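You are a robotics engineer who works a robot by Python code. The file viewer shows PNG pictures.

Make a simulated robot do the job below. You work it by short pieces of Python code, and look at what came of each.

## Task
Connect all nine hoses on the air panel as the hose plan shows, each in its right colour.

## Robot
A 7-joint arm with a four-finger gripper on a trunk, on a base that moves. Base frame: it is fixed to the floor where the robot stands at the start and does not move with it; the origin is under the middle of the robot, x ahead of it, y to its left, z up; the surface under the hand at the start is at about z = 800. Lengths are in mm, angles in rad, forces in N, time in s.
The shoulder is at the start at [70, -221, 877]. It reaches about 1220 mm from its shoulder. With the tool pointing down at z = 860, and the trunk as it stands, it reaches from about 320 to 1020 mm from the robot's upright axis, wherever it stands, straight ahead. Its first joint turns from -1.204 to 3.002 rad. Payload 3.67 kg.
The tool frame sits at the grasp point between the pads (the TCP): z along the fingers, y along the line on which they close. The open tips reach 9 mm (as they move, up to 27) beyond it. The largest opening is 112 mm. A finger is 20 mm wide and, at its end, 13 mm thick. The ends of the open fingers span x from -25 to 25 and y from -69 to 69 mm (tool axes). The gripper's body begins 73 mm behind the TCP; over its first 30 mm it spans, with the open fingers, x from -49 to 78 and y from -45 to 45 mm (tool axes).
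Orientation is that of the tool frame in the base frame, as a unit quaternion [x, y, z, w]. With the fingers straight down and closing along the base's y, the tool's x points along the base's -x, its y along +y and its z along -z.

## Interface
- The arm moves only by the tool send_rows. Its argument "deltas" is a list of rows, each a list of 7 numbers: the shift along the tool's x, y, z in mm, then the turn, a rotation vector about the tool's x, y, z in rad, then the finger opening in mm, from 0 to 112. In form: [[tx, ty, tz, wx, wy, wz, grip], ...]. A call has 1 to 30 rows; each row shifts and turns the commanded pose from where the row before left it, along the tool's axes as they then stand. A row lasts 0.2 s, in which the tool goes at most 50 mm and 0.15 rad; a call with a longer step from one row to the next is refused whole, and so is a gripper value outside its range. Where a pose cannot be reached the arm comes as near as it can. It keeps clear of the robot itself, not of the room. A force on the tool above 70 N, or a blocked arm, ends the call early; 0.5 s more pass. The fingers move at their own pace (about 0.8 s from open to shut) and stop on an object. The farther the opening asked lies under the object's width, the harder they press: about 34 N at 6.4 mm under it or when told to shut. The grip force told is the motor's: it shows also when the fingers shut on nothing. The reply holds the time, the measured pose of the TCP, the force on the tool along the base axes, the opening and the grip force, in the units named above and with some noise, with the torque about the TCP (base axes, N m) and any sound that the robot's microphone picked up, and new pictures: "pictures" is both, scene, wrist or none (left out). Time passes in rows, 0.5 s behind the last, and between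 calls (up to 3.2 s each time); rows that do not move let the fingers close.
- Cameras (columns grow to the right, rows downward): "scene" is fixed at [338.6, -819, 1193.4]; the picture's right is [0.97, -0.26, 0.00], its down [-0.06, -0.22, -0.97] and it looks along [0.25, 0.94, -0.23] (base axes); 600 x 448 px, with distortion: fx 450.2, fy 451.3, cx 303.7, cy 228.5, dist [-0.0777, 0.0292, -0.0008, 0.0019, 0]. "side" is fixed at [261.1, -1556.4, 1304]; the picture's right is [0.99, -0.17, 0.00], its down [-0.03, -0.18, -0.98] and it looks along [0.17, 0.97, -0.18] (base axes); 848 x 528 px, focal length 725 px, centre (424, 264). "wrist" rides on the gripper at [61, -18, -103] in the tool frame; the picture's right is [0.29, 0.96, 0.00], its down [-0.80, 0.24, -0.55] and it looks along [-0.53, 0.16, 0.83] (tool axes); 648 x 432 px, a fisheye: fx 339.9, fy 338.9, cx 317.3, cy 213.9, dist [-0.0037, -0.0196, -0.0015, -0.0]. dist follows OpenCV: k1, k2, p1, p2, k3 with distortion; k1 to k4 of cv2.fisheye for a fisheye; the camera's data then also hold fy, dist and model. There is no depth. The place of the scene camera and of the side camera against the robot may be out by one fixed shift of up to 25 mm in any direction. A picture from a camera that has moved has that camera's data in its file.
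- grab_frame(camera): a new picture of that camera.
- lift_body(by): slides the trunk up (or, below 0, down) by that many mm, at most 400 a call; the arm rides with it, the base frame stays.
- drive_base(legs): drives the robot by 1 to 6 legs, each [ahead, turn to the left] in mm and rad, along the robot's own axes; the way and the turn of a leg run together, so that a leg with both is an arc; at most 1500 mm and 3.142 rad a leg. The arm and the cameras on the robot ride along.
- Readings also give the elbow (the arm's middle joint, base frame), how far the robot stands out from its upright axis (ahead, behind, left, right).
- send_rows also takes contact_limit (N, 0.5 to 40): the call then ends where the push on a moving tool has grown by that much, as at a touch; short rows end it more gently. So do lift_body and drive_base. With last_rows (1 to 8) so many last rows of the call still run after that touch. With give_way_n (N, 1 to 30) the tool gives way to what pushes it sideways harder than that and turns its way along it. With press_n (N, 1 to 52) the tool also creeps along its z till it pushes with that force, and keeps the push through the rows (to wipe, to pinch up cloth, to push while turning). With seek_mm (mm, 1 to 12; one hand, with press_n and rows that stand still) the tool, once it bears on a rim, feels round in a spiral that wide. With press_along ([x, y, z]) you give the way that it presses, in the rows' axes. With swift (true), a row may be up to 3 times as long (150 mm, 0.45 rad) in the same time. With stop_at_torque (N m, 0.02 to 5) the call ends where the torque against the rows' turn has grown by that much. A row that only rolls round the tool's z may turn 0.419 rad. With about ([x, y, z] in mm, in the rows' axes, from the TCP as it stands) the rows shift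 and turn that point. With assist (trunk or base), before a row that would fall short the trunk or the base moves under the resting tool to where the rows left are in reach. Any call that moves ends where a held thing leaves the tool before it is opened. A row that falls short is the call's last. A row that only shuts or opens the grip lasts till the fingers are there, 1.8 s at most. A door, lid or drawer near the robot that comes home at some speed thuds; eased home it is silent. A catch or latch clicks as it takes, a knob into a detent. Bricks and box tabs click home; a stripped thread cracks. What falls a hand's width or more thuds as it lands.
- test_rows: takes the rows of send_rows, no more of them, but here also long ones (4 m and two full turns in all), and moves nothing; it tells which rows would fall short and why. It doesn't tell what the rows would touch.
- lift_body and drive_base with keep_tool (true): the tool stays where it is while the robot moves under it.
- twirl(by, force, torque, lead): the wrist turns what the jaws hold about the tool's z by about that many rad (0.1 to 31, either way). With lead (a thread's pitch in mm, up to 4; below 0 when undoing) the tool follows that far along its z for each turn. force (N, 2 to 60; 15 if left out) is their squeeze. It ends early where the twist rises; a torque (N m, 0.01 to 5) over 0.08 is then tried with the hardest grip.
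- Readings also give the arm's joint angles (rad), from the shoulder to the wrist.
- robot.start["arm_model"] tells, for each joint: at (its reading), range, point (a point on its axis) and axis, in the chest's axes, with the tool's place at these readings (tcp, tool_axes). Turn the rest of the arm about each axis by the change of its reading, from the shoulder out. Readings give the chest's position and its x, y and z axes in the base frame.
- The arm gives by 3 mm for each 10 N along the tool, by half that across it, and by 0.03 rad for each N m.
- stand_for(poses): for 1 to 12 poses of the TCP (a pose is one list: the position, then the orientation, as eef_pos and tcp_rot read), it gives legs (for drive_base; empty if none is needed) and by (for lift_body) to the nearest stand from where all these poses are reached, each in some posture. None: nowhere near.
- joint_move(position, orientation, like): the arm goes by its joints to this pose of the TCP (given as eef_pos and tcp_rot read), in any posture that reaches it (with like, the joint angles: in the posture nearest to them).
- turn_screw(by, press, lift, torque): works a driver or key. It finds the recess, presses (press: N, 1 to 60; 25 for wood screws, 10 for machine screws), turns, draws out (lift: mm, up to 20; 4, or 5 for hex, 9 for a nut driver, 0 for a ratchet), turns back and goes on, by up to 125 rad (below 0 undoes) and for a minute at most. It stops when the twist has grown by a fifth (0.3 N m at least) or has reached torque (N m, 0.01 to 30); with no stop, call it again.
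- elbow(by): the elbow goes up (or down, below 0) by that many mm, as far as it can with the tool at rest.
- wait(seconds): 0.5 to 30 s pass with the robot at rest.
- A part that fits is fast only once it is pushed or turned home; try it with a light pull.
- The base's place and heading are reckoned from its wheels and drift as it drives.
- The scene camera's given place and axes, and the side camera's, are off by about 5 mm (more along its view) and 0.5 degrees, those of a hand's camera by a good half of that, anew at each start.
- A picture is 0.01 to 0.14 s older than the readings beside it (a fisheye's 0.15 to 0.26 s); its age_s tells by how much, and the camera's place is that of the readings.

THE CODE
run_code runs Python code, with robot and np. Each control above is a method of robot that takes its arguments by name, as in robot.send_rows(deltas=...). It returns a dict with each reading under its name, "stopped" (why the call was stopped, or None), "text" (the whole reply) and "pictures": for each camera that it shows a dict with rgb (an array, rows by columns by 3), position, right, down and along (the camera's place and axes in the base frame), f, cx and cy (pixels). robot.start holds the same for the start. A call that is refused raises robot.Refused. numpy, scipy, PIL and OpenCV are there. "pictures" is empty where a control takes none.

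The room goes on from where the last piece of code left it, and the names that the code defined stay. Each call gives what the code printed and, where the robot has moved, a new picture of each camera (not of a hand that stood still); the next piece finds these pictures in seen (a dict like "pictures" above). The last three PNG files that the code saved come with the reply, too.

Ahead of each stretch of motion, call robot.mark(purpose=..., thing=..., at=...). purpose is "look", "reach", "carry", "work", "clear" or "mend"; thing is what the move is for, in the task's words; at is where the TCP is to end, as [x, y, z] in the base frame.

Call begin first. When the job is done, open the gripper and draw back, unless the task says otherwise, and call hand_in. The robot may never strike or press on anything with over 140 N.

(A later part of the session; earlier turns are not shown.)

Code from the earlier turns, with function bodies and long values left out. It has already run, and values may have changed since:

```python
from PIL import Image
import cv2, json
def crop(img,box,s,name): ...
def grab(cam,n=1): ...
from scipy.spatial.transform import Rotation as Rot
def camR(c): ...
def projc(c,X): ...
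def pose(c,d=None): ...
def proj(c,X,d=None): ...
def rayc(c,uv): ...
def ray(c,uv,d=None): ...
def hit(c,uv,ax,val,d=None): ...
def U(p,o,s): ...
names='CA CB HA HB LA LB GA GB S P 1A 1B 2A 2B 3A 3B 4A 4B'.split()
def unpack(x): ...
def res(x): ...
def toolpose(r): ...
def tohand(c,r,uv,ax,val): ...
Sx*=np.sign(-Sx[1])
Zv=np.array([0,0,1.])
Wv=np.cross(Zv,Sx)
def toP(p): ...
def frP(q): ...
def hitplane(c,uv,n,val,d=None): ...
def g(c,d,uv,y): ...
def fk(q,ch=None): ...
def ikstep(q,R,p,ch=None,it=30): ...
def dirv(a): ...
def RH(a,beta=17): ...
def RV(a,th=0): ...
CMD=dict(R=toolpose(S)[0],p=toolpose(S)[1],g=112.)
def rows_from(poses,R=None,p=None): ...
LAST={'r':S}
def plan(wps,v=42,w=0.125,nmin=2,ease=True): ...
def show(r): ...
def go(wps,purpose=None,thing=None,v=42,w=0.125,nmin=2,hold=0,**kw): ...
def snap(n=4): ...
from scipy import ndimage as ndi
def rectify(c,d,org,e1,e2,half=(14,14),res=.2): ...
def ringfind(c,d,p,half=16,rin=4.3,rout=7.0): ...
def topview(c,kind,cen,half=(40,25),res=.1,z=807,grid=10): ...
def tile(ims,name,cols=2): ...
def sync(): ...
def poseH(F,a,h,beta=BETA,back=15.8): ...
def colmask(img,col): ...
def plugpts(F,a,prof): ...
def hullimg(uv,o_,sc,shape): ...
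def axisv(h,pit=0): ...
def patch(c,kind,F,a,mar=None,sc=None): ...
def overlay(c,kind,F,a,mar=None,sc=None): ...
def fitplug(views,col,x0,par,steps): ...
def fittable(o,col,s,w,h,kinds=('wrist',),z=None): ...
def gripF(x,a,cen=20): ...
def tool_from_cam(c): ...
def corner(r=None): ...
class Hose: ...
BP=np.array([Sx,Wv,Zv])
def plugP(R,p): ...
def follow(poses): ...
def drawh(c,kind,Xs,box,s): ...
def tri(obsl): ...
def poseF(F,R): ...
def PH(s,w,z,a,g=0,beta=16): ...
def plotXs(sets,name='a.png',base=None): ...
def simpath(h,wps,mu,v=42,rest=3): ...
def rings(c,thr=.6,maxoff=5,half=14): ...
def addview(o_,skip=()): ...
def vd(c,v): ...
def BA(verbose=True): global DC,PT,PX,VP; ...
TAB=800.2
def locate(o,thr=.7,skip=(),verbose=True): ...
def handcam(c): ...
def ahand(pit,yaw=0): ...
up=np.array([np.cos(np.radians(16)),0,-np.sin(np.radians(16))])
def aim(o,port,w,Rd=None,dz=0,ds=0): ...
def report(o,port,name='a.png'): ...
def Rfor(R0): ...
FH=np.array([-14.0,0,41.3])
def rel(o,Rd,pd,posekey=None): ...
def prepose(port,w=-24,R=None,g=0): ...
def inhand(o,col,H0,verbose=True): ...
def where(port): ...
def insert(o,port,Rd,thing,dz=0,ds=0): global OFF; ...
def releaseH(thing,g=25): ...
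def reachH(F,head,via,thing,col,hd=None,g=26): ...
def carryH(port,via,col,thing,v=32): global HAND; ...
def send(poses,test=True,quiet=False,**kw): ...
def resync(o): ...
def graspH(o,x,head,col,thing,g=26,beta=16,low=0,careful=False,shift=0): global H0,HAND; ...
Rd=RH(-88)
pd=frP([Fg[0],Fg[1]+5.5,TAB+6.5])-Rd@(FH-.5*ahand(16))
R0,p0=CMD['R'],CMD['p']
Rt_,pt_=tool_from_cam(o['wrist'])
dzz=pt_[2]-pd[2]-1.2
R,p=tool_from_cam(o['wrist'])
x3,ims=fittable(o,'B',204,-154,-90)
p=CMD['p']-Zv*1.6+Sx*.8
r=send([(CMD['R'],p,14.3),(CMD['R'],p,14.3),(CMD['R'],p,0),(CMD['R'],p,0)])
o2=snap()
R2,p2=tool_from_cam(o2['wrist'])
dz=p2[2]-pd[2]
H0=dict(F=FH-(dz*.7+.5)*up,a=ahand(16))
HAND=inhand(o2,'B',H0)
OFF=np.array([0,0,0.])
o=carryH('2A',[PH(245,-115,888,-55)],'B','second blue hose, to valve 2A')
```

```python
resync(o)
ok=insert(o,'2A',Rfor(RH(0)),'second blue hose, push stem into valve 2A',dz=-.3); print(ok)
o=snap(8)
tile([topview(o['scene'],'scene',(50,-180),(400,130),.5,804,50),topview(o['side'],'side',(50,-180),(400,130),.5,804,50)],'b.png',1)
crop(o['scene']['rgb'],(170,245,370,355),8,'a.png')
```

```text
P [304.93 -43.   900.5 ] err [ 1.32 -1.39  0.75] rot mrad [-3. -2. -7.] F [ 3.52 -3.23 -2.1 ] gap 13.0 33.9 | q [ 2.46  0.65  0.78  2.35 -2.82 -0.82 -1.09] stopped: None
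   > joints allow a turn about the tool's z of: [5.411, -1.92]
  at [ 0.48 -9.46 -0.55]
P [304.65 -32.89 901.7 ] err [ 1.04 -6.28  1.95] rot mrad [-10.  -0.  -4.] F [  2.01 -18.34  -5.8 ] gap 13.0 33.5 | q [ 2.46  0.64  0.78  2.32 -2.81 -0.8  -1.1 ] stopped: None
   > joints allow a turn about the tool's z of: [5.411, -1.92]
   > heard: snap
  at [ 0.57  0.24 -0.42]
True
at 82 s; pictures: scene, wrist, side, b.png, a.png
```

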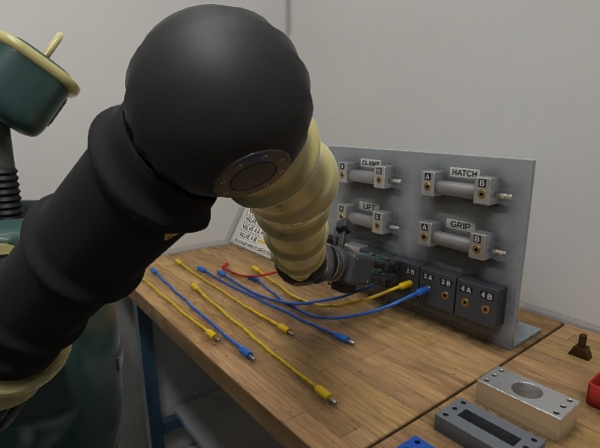

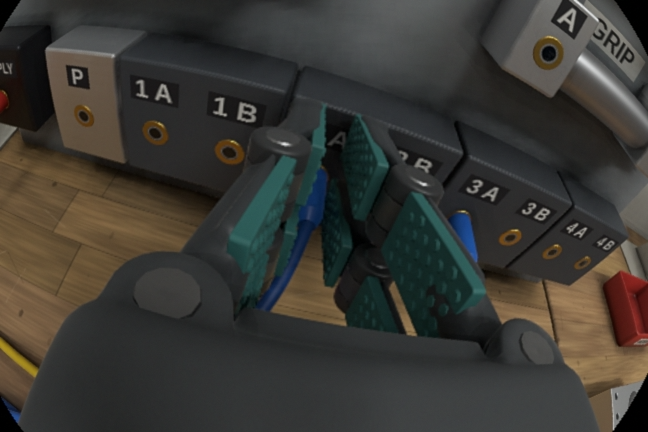

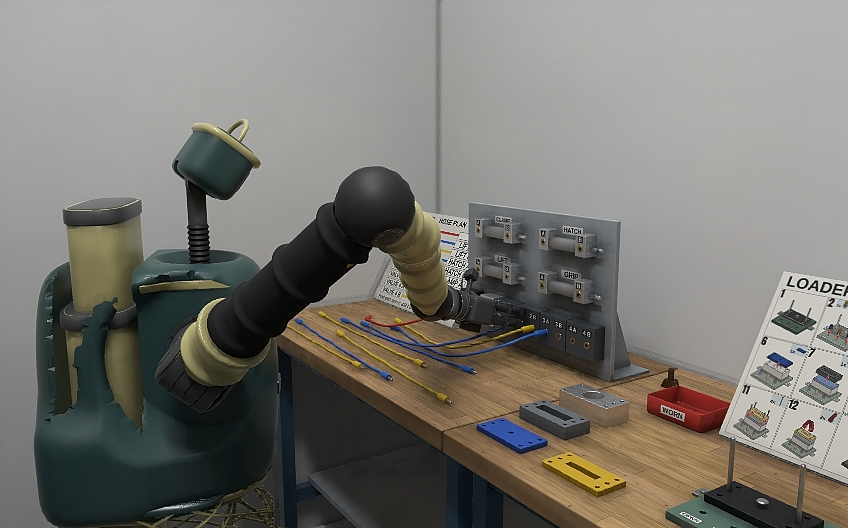

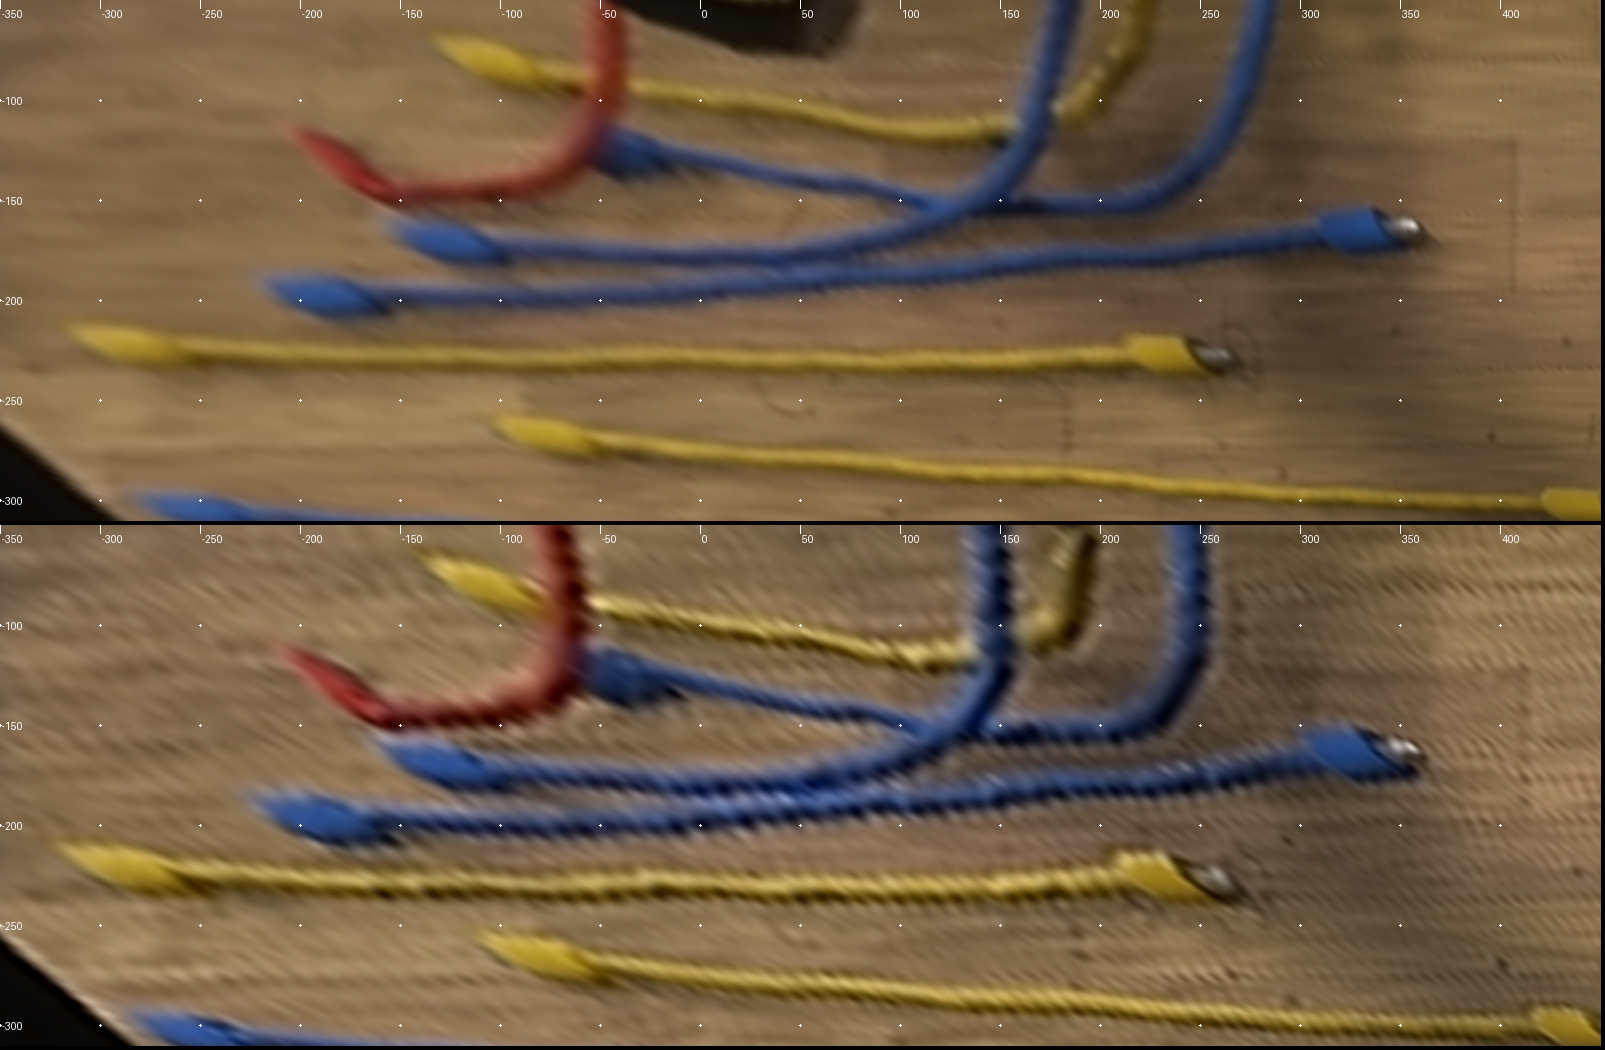

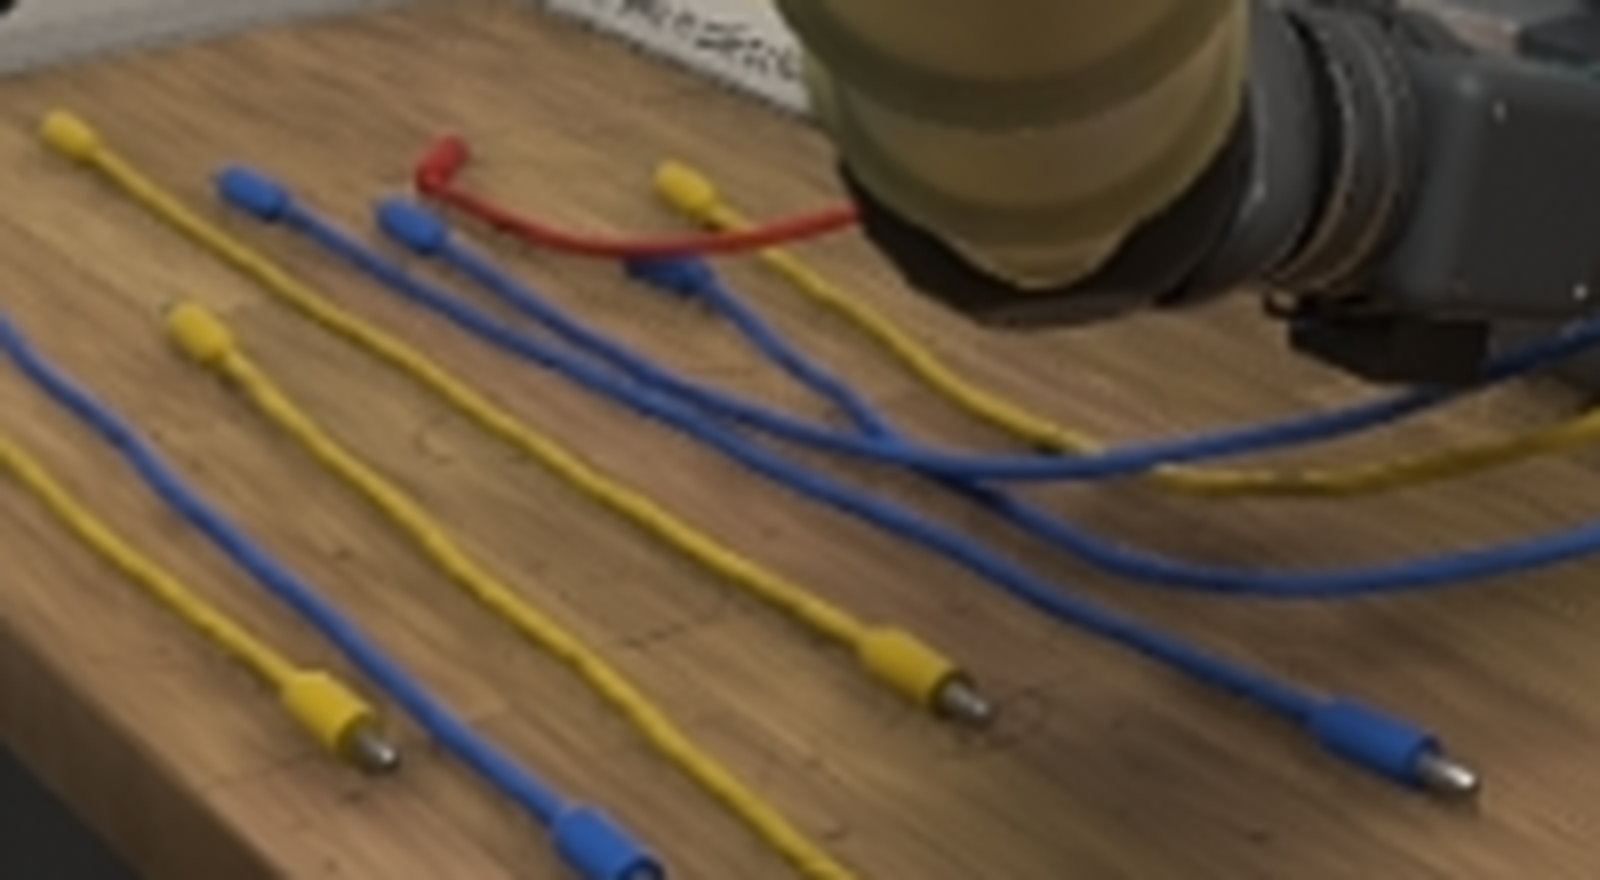

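```python
x0,ims=fittable(o,'R',-183,-122,35,kinds=('scene','side')); tile(ims,'c.png')
def reachH(F,head,via,thing,col,hd=None,g=26,beta=16):
    Rg,pg=poseH(F,head,26,beta,back=17)
    r=go(via+[(Rg,pg+Zv*35-dirv(head)*15,g),(Rg,pg,g)],'reach',thing,hold=1)
    o=snap(); x,ims=fittable(o,col,F[0],F[1],head if hd is None else hd)
    tile(ims[:1]+[topview(o['wrist'],'wrist',F,(65,45),.12,803)],'a.png',2)
    topview(o['scene'],'scene',(100,-180),(480,230),.6,804,50).save('b.png'); return o,x
Rg,pg=poseH((-183,-122),48,26,18.5,17)
print(robot.test_rows(deltas=rows_from([(CMD['R'],CMD['p']-Wv*25+Zv*28,25),(RH(20),frP([100,-120,965]),26),(Rg,pg+Zv*35,26),(Rg,pg,26)]))['text'])
```

```text
plug [-174.4  -132.31   55.91]
every row is in reach
at 82 s; pictures: scene, wrist, side, c.png
```

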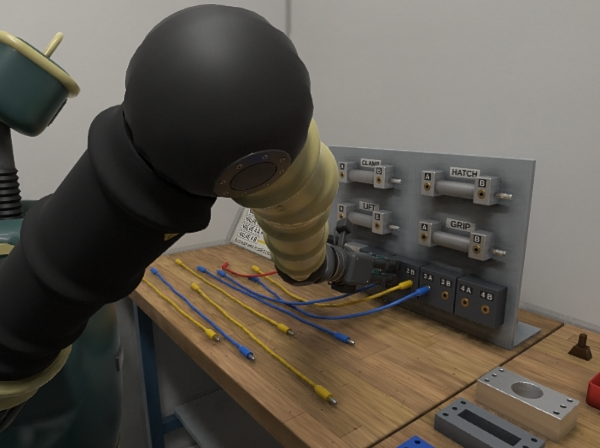

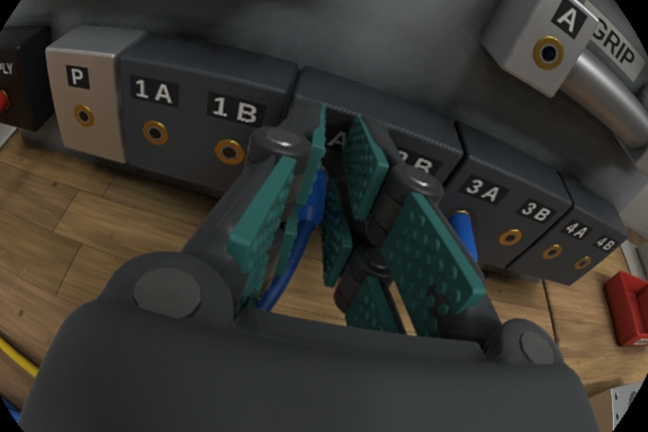

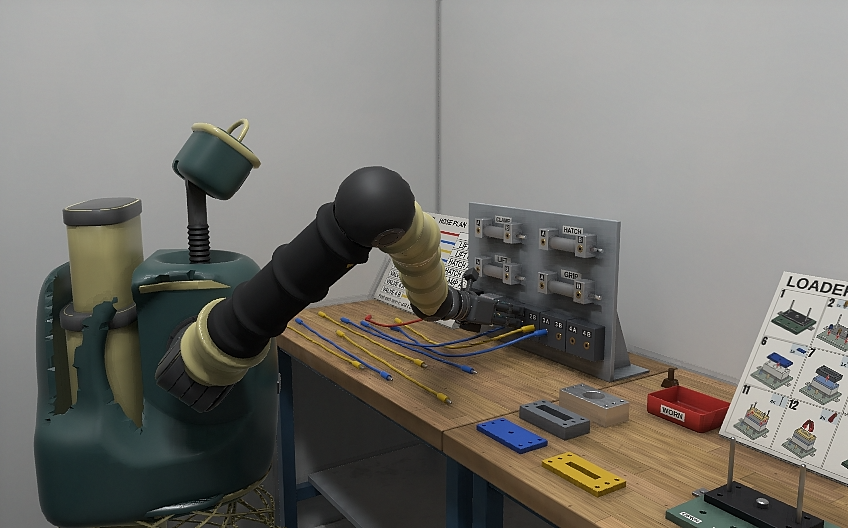

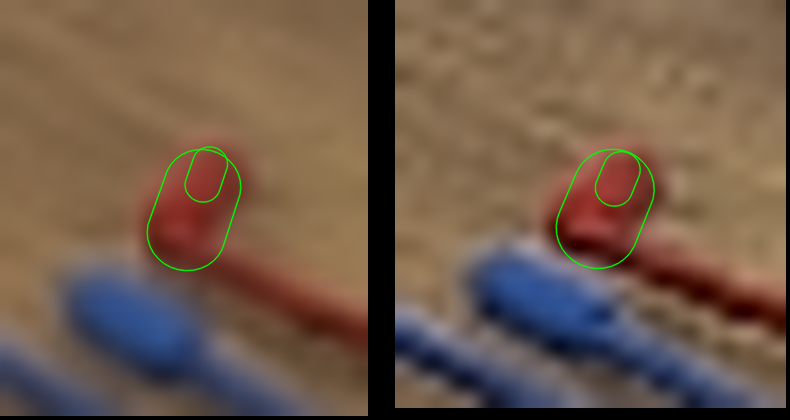

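```python
releaseH('second blue hose')
o,x=reachH((-181,-127),52,[(RH(18),frP([110,-120,965]),26)],'red hose, loose plug','R',50,beta=18.5)
```

```text
P [-152.03 -144.18  858.1 ] err [ 2.03  3.88 -0.22] rot mrad [ 5. -3. -4.] F [-0.16  0.39 -0.4 ] gap 24.7 0.0 | q [ 1.94  0.19  1.43  2.3  -2.75 -0.71 -1.5 ] stopped: None
   > joints allow a turn about the tool's z of: [3.84, -1.745]
plug [-178.55 -127.46   51.21]
at 87 s; pictures: scene, wrist, side, b.png
```

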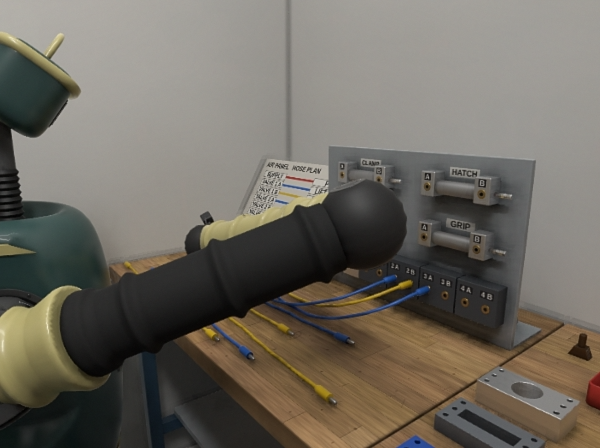

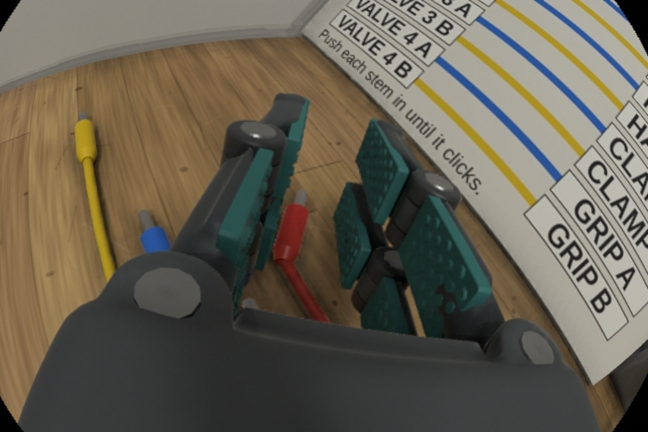

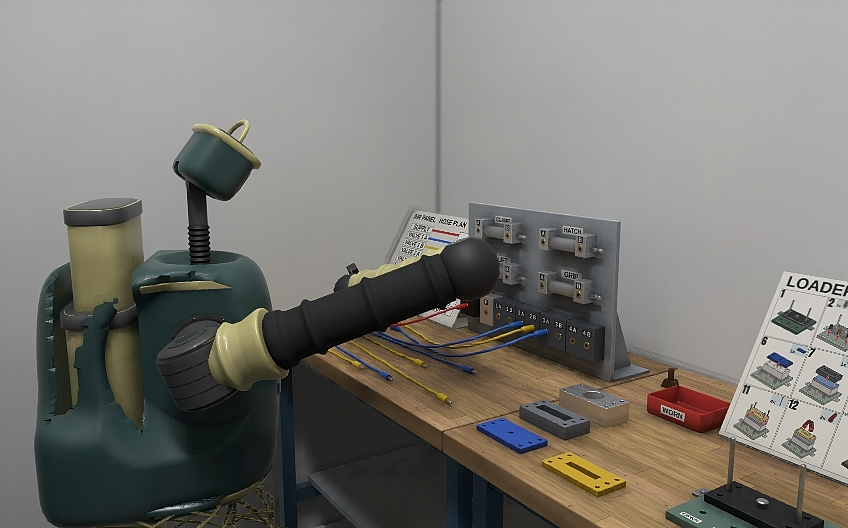

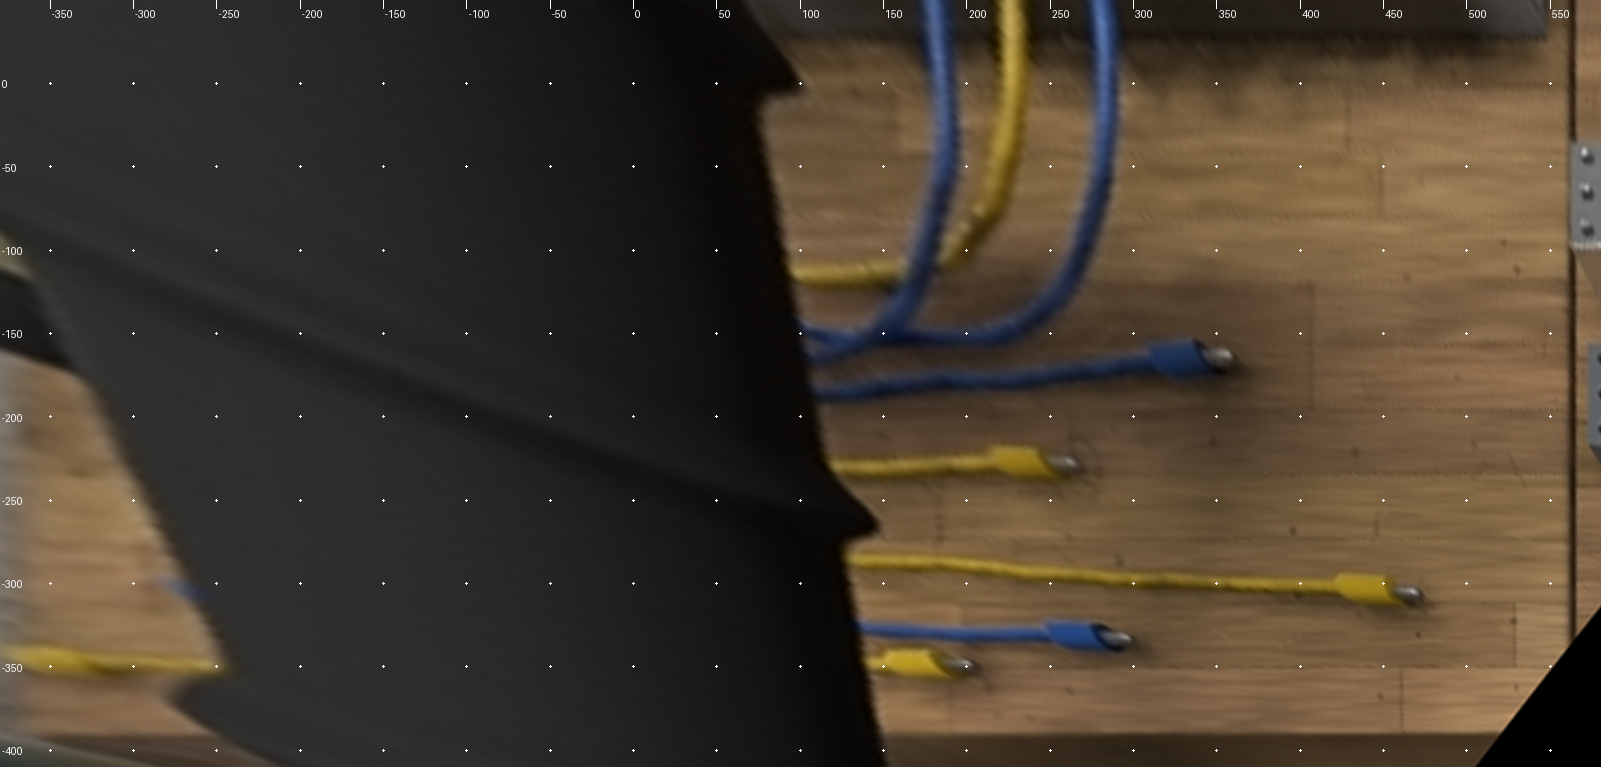

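```python
print(toP(LAST['r']['elbow']))
def FHb(beta):
    b=np.radians(beta); a=np.array([np.sin(b),0,np.cos(b)]); u=np.array([np.cos(b),0,-np.sin(b)])
    return np.array([-25,0,26.5])+a*(17.3+(beta-16)*.6)+u*6.5,a,u
def graspH(o,x,head,col,thing,g=26,beta=16,low=0,careful=False,shift=0):
    global HAND,H0,BETA_NOW
    BETA_NOW=beta; Fh,ah,uh=FHb(beta)
    Fg=gripF(x,head); Rd=RH(head,beta); pd=frP([Fg[0],Fg[1],TAB+6.5])-Rd@(Fh-.5*ah)
    R,p=rel(o,Rd,pd-Zv*low+Rd[:,1]*shift); print('delta',BP@(p-CMD['p']))
    robot.mark(purpose='reach',thing=thing,at=list(p))
    poses=[(R,p+Zv*17,g),(R,p+Zv*9,g),(R,p+Zv*4,g),(R,p+Zv*1.5,g),(R,p,g)]
    if careful:
        r=send(poses,contact_limit=7); dz=tool_from_cam(grab('wrist')[0])[1][2]-pd[2]
        if dz>2 or (r['stopped'] and dz>1): print('BLOCKED',dz,BP@np.array(r['ft_torque'])); return snap()
        r=send([(R,CMD['p'],0)]*2)
    else: r=send(poses+[(R,p,0),(R,p,0)])
    o2=snap()
    R2,p2=tool_from_cam(o2['wrist']); dz=p2[2]-pd[2]; print('dz',round(dz,2))
    H0=dict(F=Fh-(dz*.6+.1)*uh,a=ah); HAND=inhand(o2,col,H0); o2['hand']=HAND
    tile([overlay(handcam(o2['wrist']),'wrist',HAND['F'],HAND['a'],30,5)]+[overlay(o2[k],k,p2+R2@HAND['F'],R2@HAND['a'],14,10) for k in ('scene','side')],'c.png',3)
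    assert 11.5<r['finger_gap']<14.5
    resync(o2); return o2
og=graspH(o,x,52,'R','red hose, loose plug',g=24.7,beta=18.5,careful=True)
```

```text
[ 474.7  -274.45 1057.9 ]
delta [  1.43  -4.19 -26.81]
P [-151.87 -149.45  833.3 ] err [0.75 2.79 1.8 ] rot mrad [ 5. -1. -5.] F [ 0.42 -0.29  0.1 ] gap 24.7 0.1 | q [ 1.83  0.19  1.44  2.31 -2.78 -0.76 -1.57] stopped: None
   > joints allow a turn about the tool's z of: [3.665, -1.571]
P [-151.69 -149.53  833.2 ] err [0.93 2.71 1.7 ] rot mrad [ 5. -1. -5.] F [-0.21 -0.24 -0.1 ] gap 12.7 33.9 | q [ 1.83  0.19  1.44  2.31 -2.78 -0.76 -1.57] stopped: None
   > mean force: [0.09, -0.02, 0.11]
   > joints allow a turn about the tool's z of: [3.665, -1.571]
dz 0.27
in hand raw axial, yaw -0.78 2.18
at 89 s; pictures: scene, wrist, side, c.png
```

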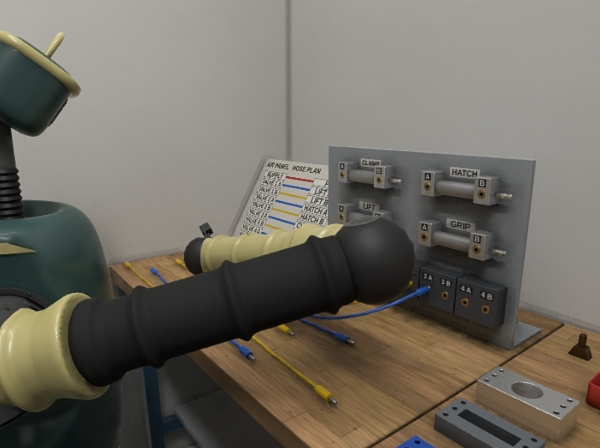

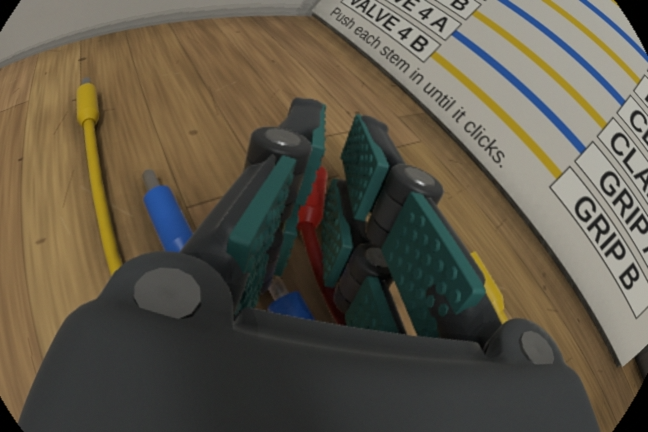

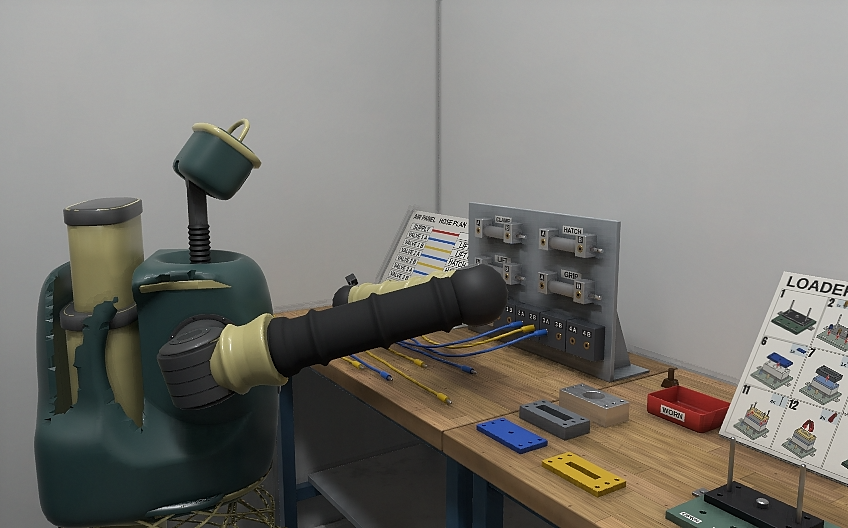

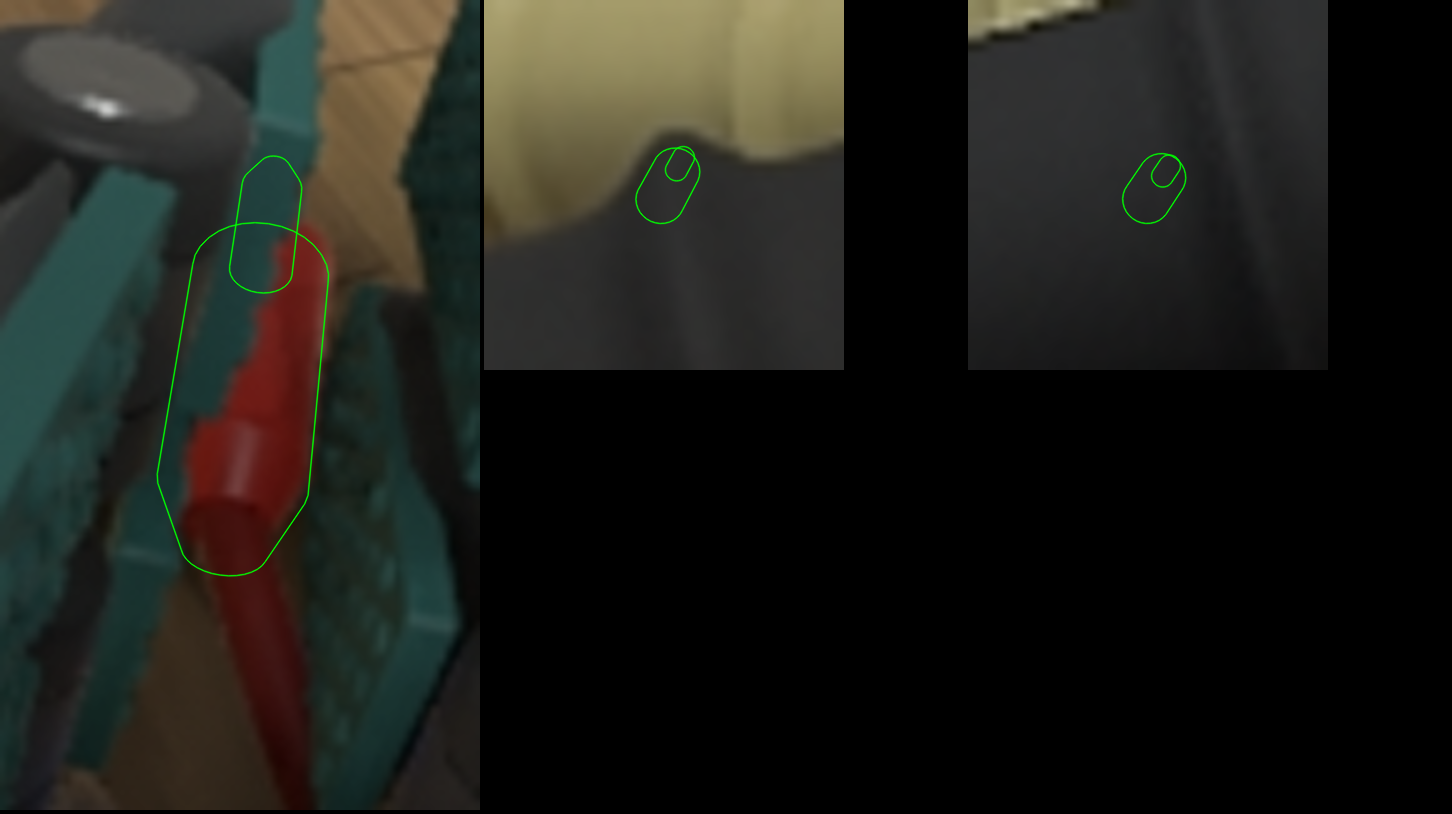

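```python
def prepose(port,w=-24,R=None,g=0):
    R=Rfor(RH(0,BETA_NOW)) if R is None else R
    return poseF(toP(PT[port])+[0,w,0]-OFF,R)+(g,)
OFF=np.array([1,0,-1.])
o=carryH('P',[PH(-140,-120,885,42,0,18.5),PH(30,-105,955,18,0,18.5),PH(160,-65,912,2,0,18.5)],'R','red hose, to P',v=36)
crop(o['side']['rgb'],(365,260,535,375),8,'b.png')
```

```text
P [172.09 -58.19 900.1 ] err [-0.44 -1.9  -1.04] rot mrad [1. 7. 2.] F [-0.1 -0.5  0. ] gap 12.7 33.5 | q [ 2.04  0.56  1.35  2.38 -2.57 -1.28 -1.39] stopped: None
   > joints allow a turn about the tool's z of: [5.236, -2.793]
locate ['LB', '1B'] off [-0.66  0.43 -0.43] [-0.39  0.75  0.36] cost 0.5
in hand raw axial, yaw -0.54 1.69
plug-port [ -3.14 -25.39  -1.54] axis deg [-0.64 -0.11]
at 93 s; pictures: scene, wrist, side, a.png, b.png
```

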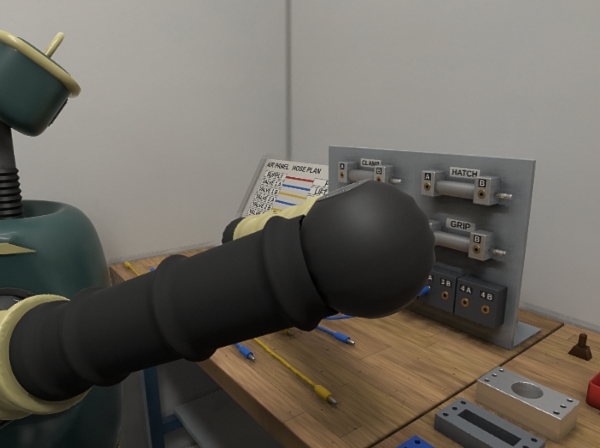

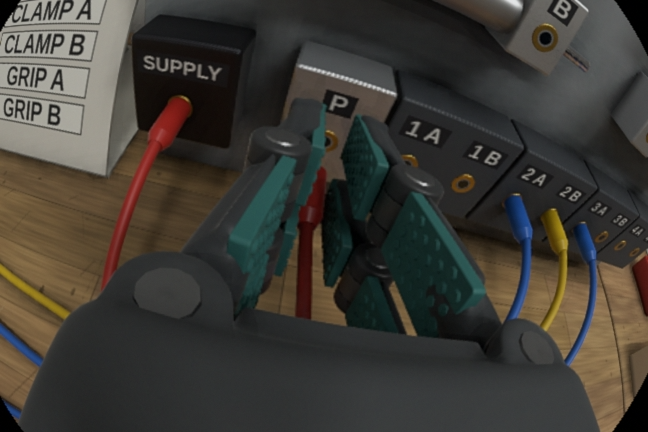

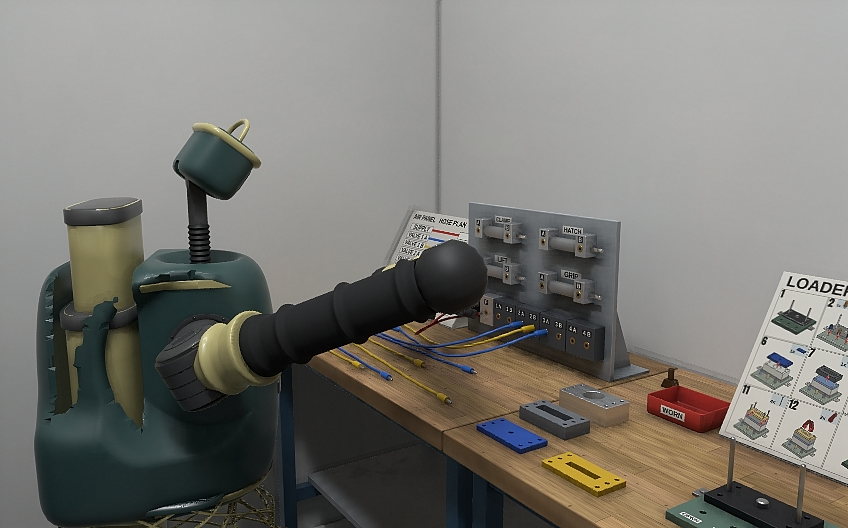

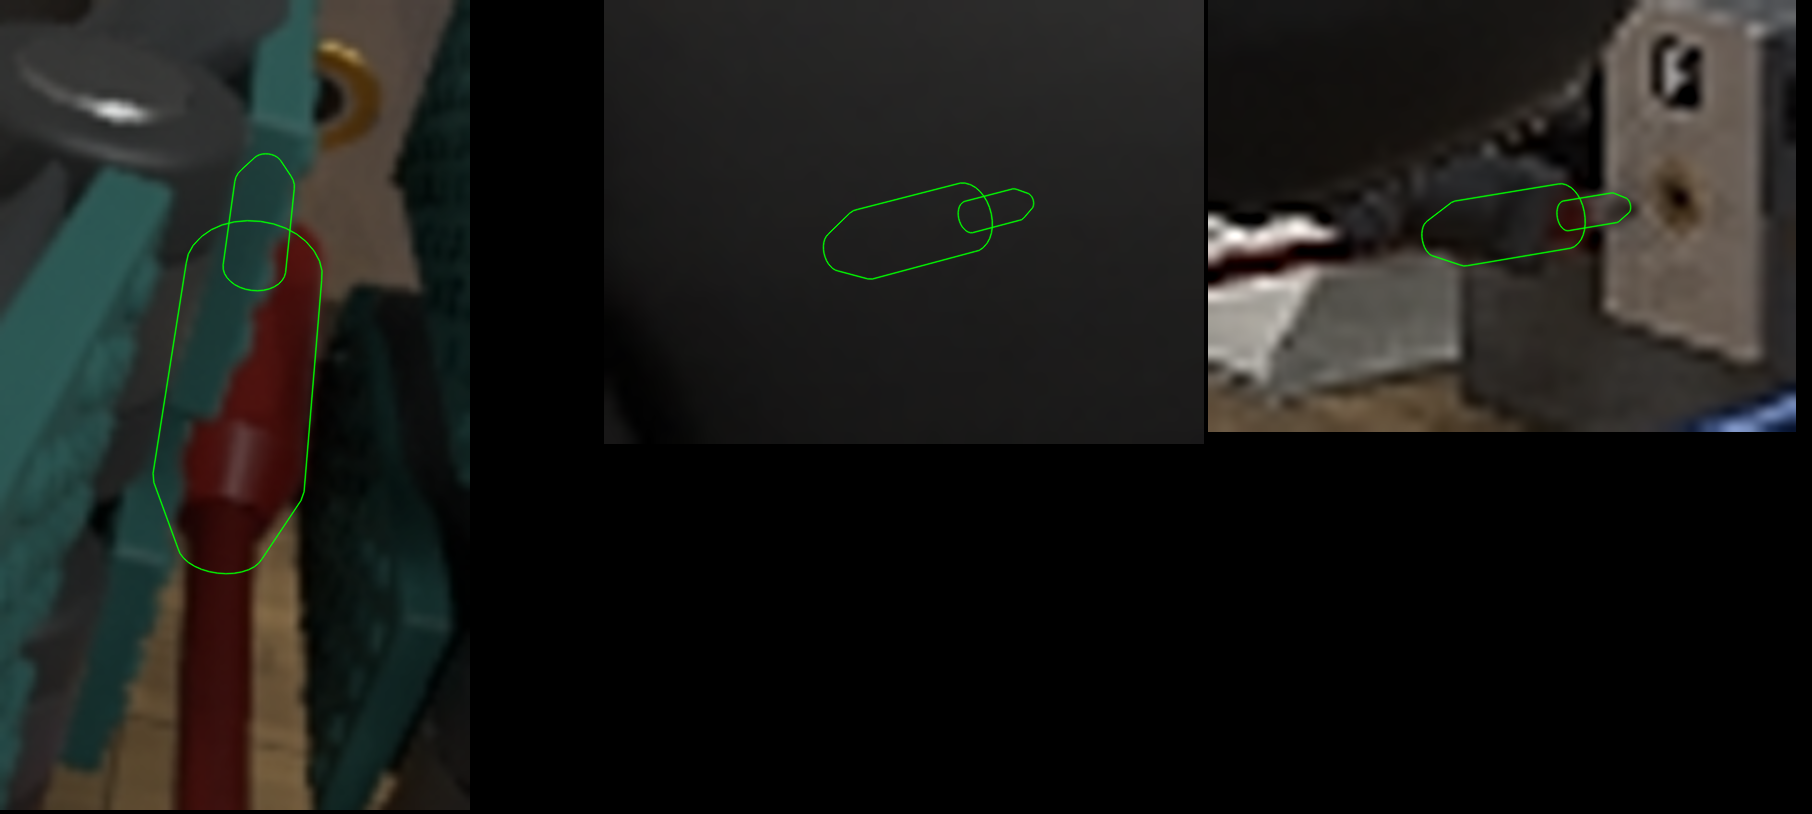

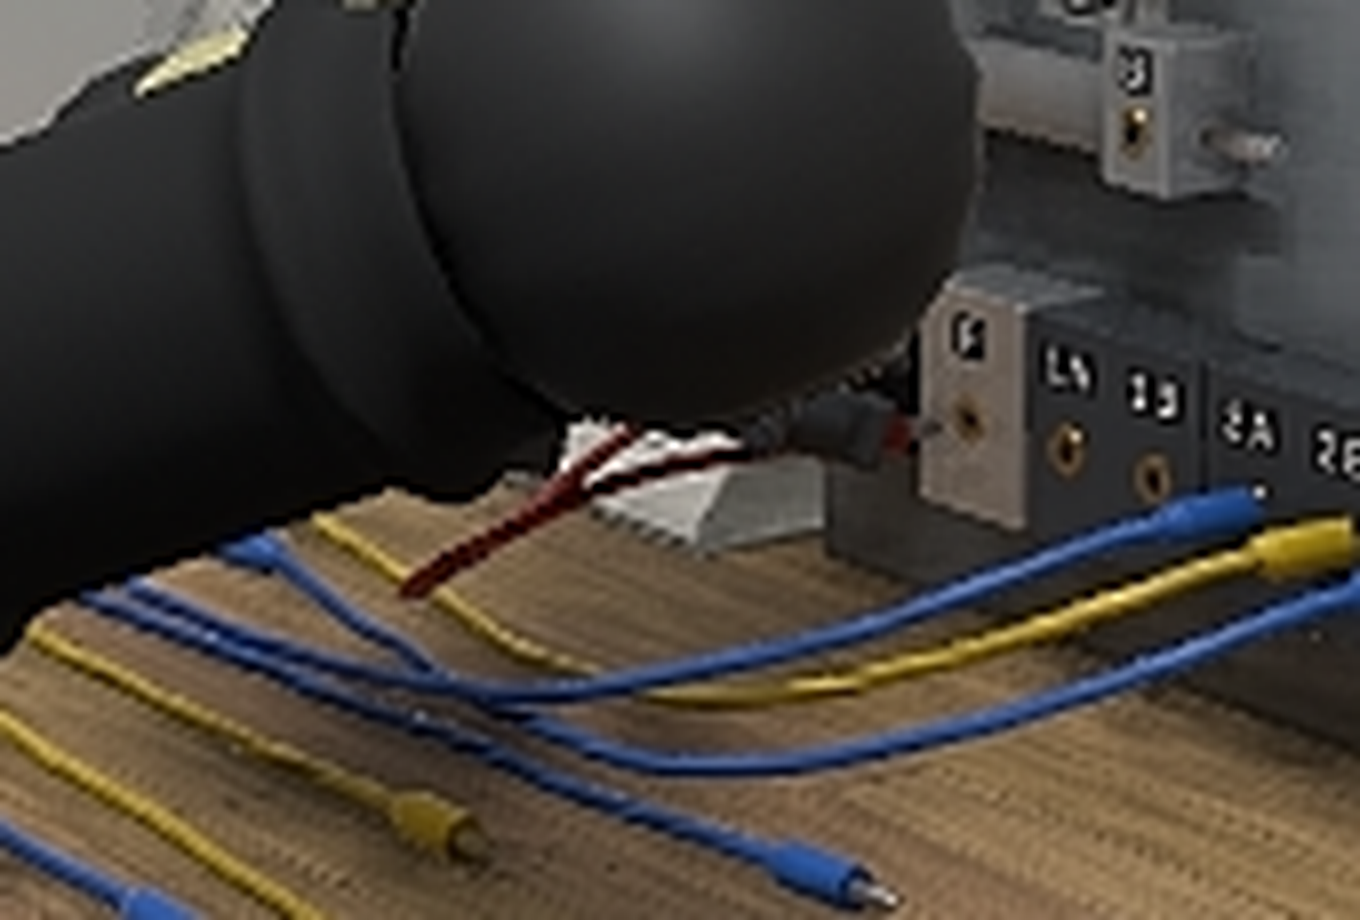

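```python
from scipy.signal import fftconvolve
GM=np.zeros((432,648),np.uint8)
cv2.fillPoly(GM,[np.array([(287,102),(297,95),(322,97),(328,107),(327,150),(322,168),(330,178),(343,178),(340,155),(354,114),(373,116),(390,129),(391,140),(403,161),(421,163),(443,179),(446,195),(443,206),(487,290),(502,320),(531,316),(562,343),(610,431),(10,431),(58,318),(98,288),(128,255),(178,250),(213,203),(244,164),(246,144),(253,128),(275,125),(281,119)])],1)
def ringfind2(c,p,half=16,rin=4.4,rout=7.4,mask=GM):
    d=DC['wrist']; im,A,B=rectify(c,d,p,Sx,-Zv,(half,half),.2); f=im.astype(np.float32)
    mk=dict(c); mk['rgb']=(1-mask).astype(np.float32); M=(rectify(mk,d,p,Sx,-Zv,(half,half),.2)[0]>.9).astype(float)
    sat=np.clip((f[...,0]-f[...,2])/(f[...,0]+f[...,2]+25),-0.05,0.42)
    k=np.arange(-9.4,9.41,.2); r=np.hypot(*np.meshgrid(k,k)); T=ndi.gaussian_filter(((r>rin)&(r<rout)).astype(float),2.5); Wt=(r<9.4).astype(float)
    cv=lambda a,b:fftconvolve(a,b,'valid')
    n=cv(M,Wt)+1e-6; sI=cv(M*sat,Wt); sT=cv(M,T*Wt)
    m=(cv(M*sat,T*Wt)-sI*sT/n)/np.sqrt(np.maximum((cv(M*sat**2,Wt)-sI**2/n)*(cv(M,T*T*Wt)-sT**2/n),1e-6)); fr=n/Wt.sum(); m[fr<.3]=0
    j,i=np.unravel_index(m.argmax(),m.shape); a=A[0,i+len(k)//2]; b=B[j+len(k)//2,0]
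    vis=(im*(.5+.5*M[...,None])).astype(np.uint8); cv2.circle(vis,(i+len(k)//2,j+len(k)//2),int(rout/.2),(0,255,0),1)
    return proj(c,p+a*Sx-b*Zv,d)[0],float(m.max()),(a,-b),vis,fr[j,i]
FILLED={'S','2B','3A','2A'}
def rings(c,thr=.6,maxoff=5,half=14):
    out={}; R,t=pose(c,DC['wrist'])
    for n in names:
        X=(PT[n]-t)@R
        if X[2]<10 or n in FILLED: continue
        uv=proj(c,PT[n],DC['wrist'])[0]; v=PT[n]-t; dist=np.linalg.norm(v)
        if not(6<uv[0]<642 and 6<uv[1]<426) or (v@Wv)/dist<.28 or dist>330: continue
        uv,sc_,off,vis,fr=ringfind2(c,PT[n],half)
        if sc_>thr and np.hypot(*off)<maxoff: out[n]=(uv,sc_,off,vis,dist*(1 if fr>.8 else .6))
    return out
def showrings(o,name='c.png'):
    rg=rings(o['wrist'],.7,6.5,16); print({n:(round(v[1],2),np.round(v[2],1).tolist()) for n,v in rg.items()})
    if rg: tile([Image.fromarray(v[3]) for v in rg.values()],name,8)
showrings(o); locate(o); report(o,'P')
```

```text
{'LB': (0.97, [1.0, 0.6]), 'P': (0.97, [1.0, 0.4]), '1B': (0.88, [1.2, 0.2])}
locate ['LB', 'P', '1B'] off [-0.74  0.27 -0.42] [-0.33  0.65  0.59] cost 0.6
plug-port [ -3.22 -25.53  -1.52] axis deg [-0.65 -0.1 ]
at 93 s; pictures: c.png, a.png
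```

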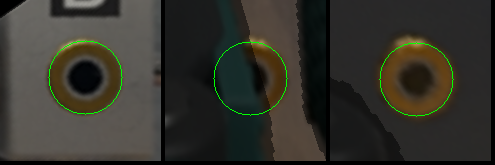

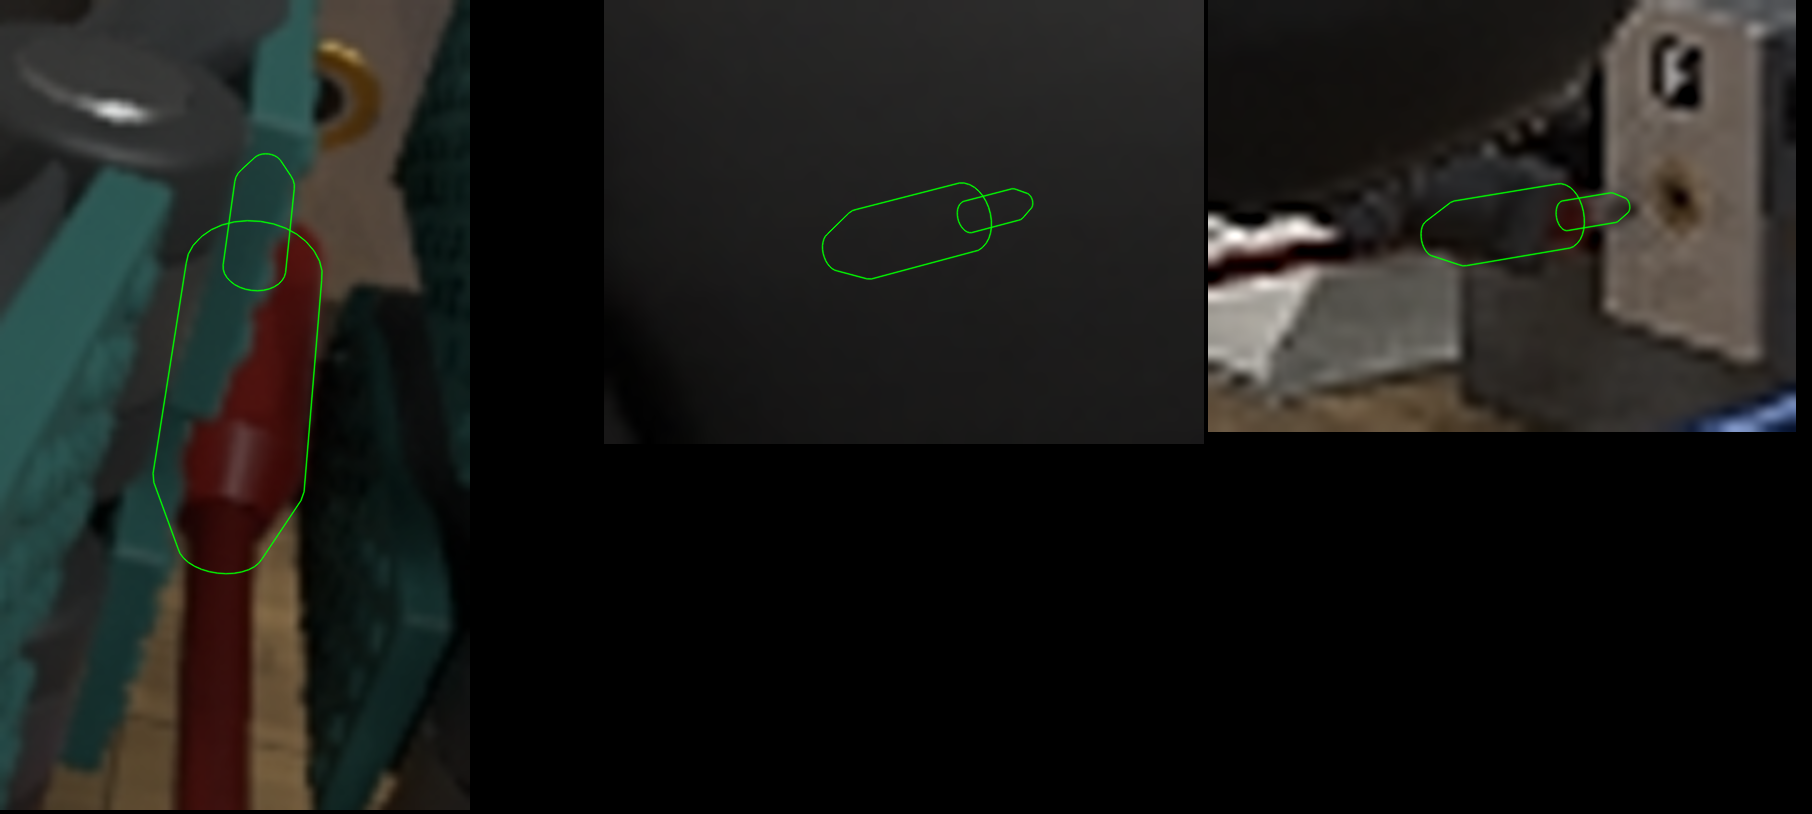

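```python
resync(o)
_where=where
def where(port):
    oo=dict(wrist=grab('wrist',2)[0]); R,p=locate(oo,skip=(port,),verbose=False); return toP(p+R@HAND['F'])-toP(PT[port])
Rd=Rot.from_rotvec(Sx*np.radians(1.0)).as_matrix()@Rfor(RH(0,18.5)); print(BP@Rd@HAND['a'])
ok=insert(o,'P',Rd,'red hose, push stem into P',dz=-.4,ds=-.3); print(ok)
if ok: FILLED.add('P')
```

```text
[0.   1.   0.02]
P [173.54 -40.66 902.3 ] err [ 0.43 -0.7   3.17] rot mrad [-2. -3. -2.] F [-0.3  -3.02 -2.9 ] gap 12.7 34.0 | q [ 2.04  0.54  1.34  2.34 -2.59 -1.27 -1.4 ] stopped: None
   > joints allow a turn about the tool's z of: [5.236, -2.793]
  at [ 0.04 -8.15  0.27]
P [174.05 -33.82 901.6 ] err [ 0.94 -8.85  2.47] rot mrad [-14.  -4.   0.] F [ -1.18 -23.29  -3.9 ] gap 12.7 33.9 | q [ 2.04  0.54  1.34  2.32 -2.57 -1.25 -1.41] stopped: None
   > joints allow a turn about the tool's z of: [5.236, -2.618]
   > heard: snap
  at [ 0.23 -0.79  0.18]
True
at 96 s; pictures: scene, wrist, side
```

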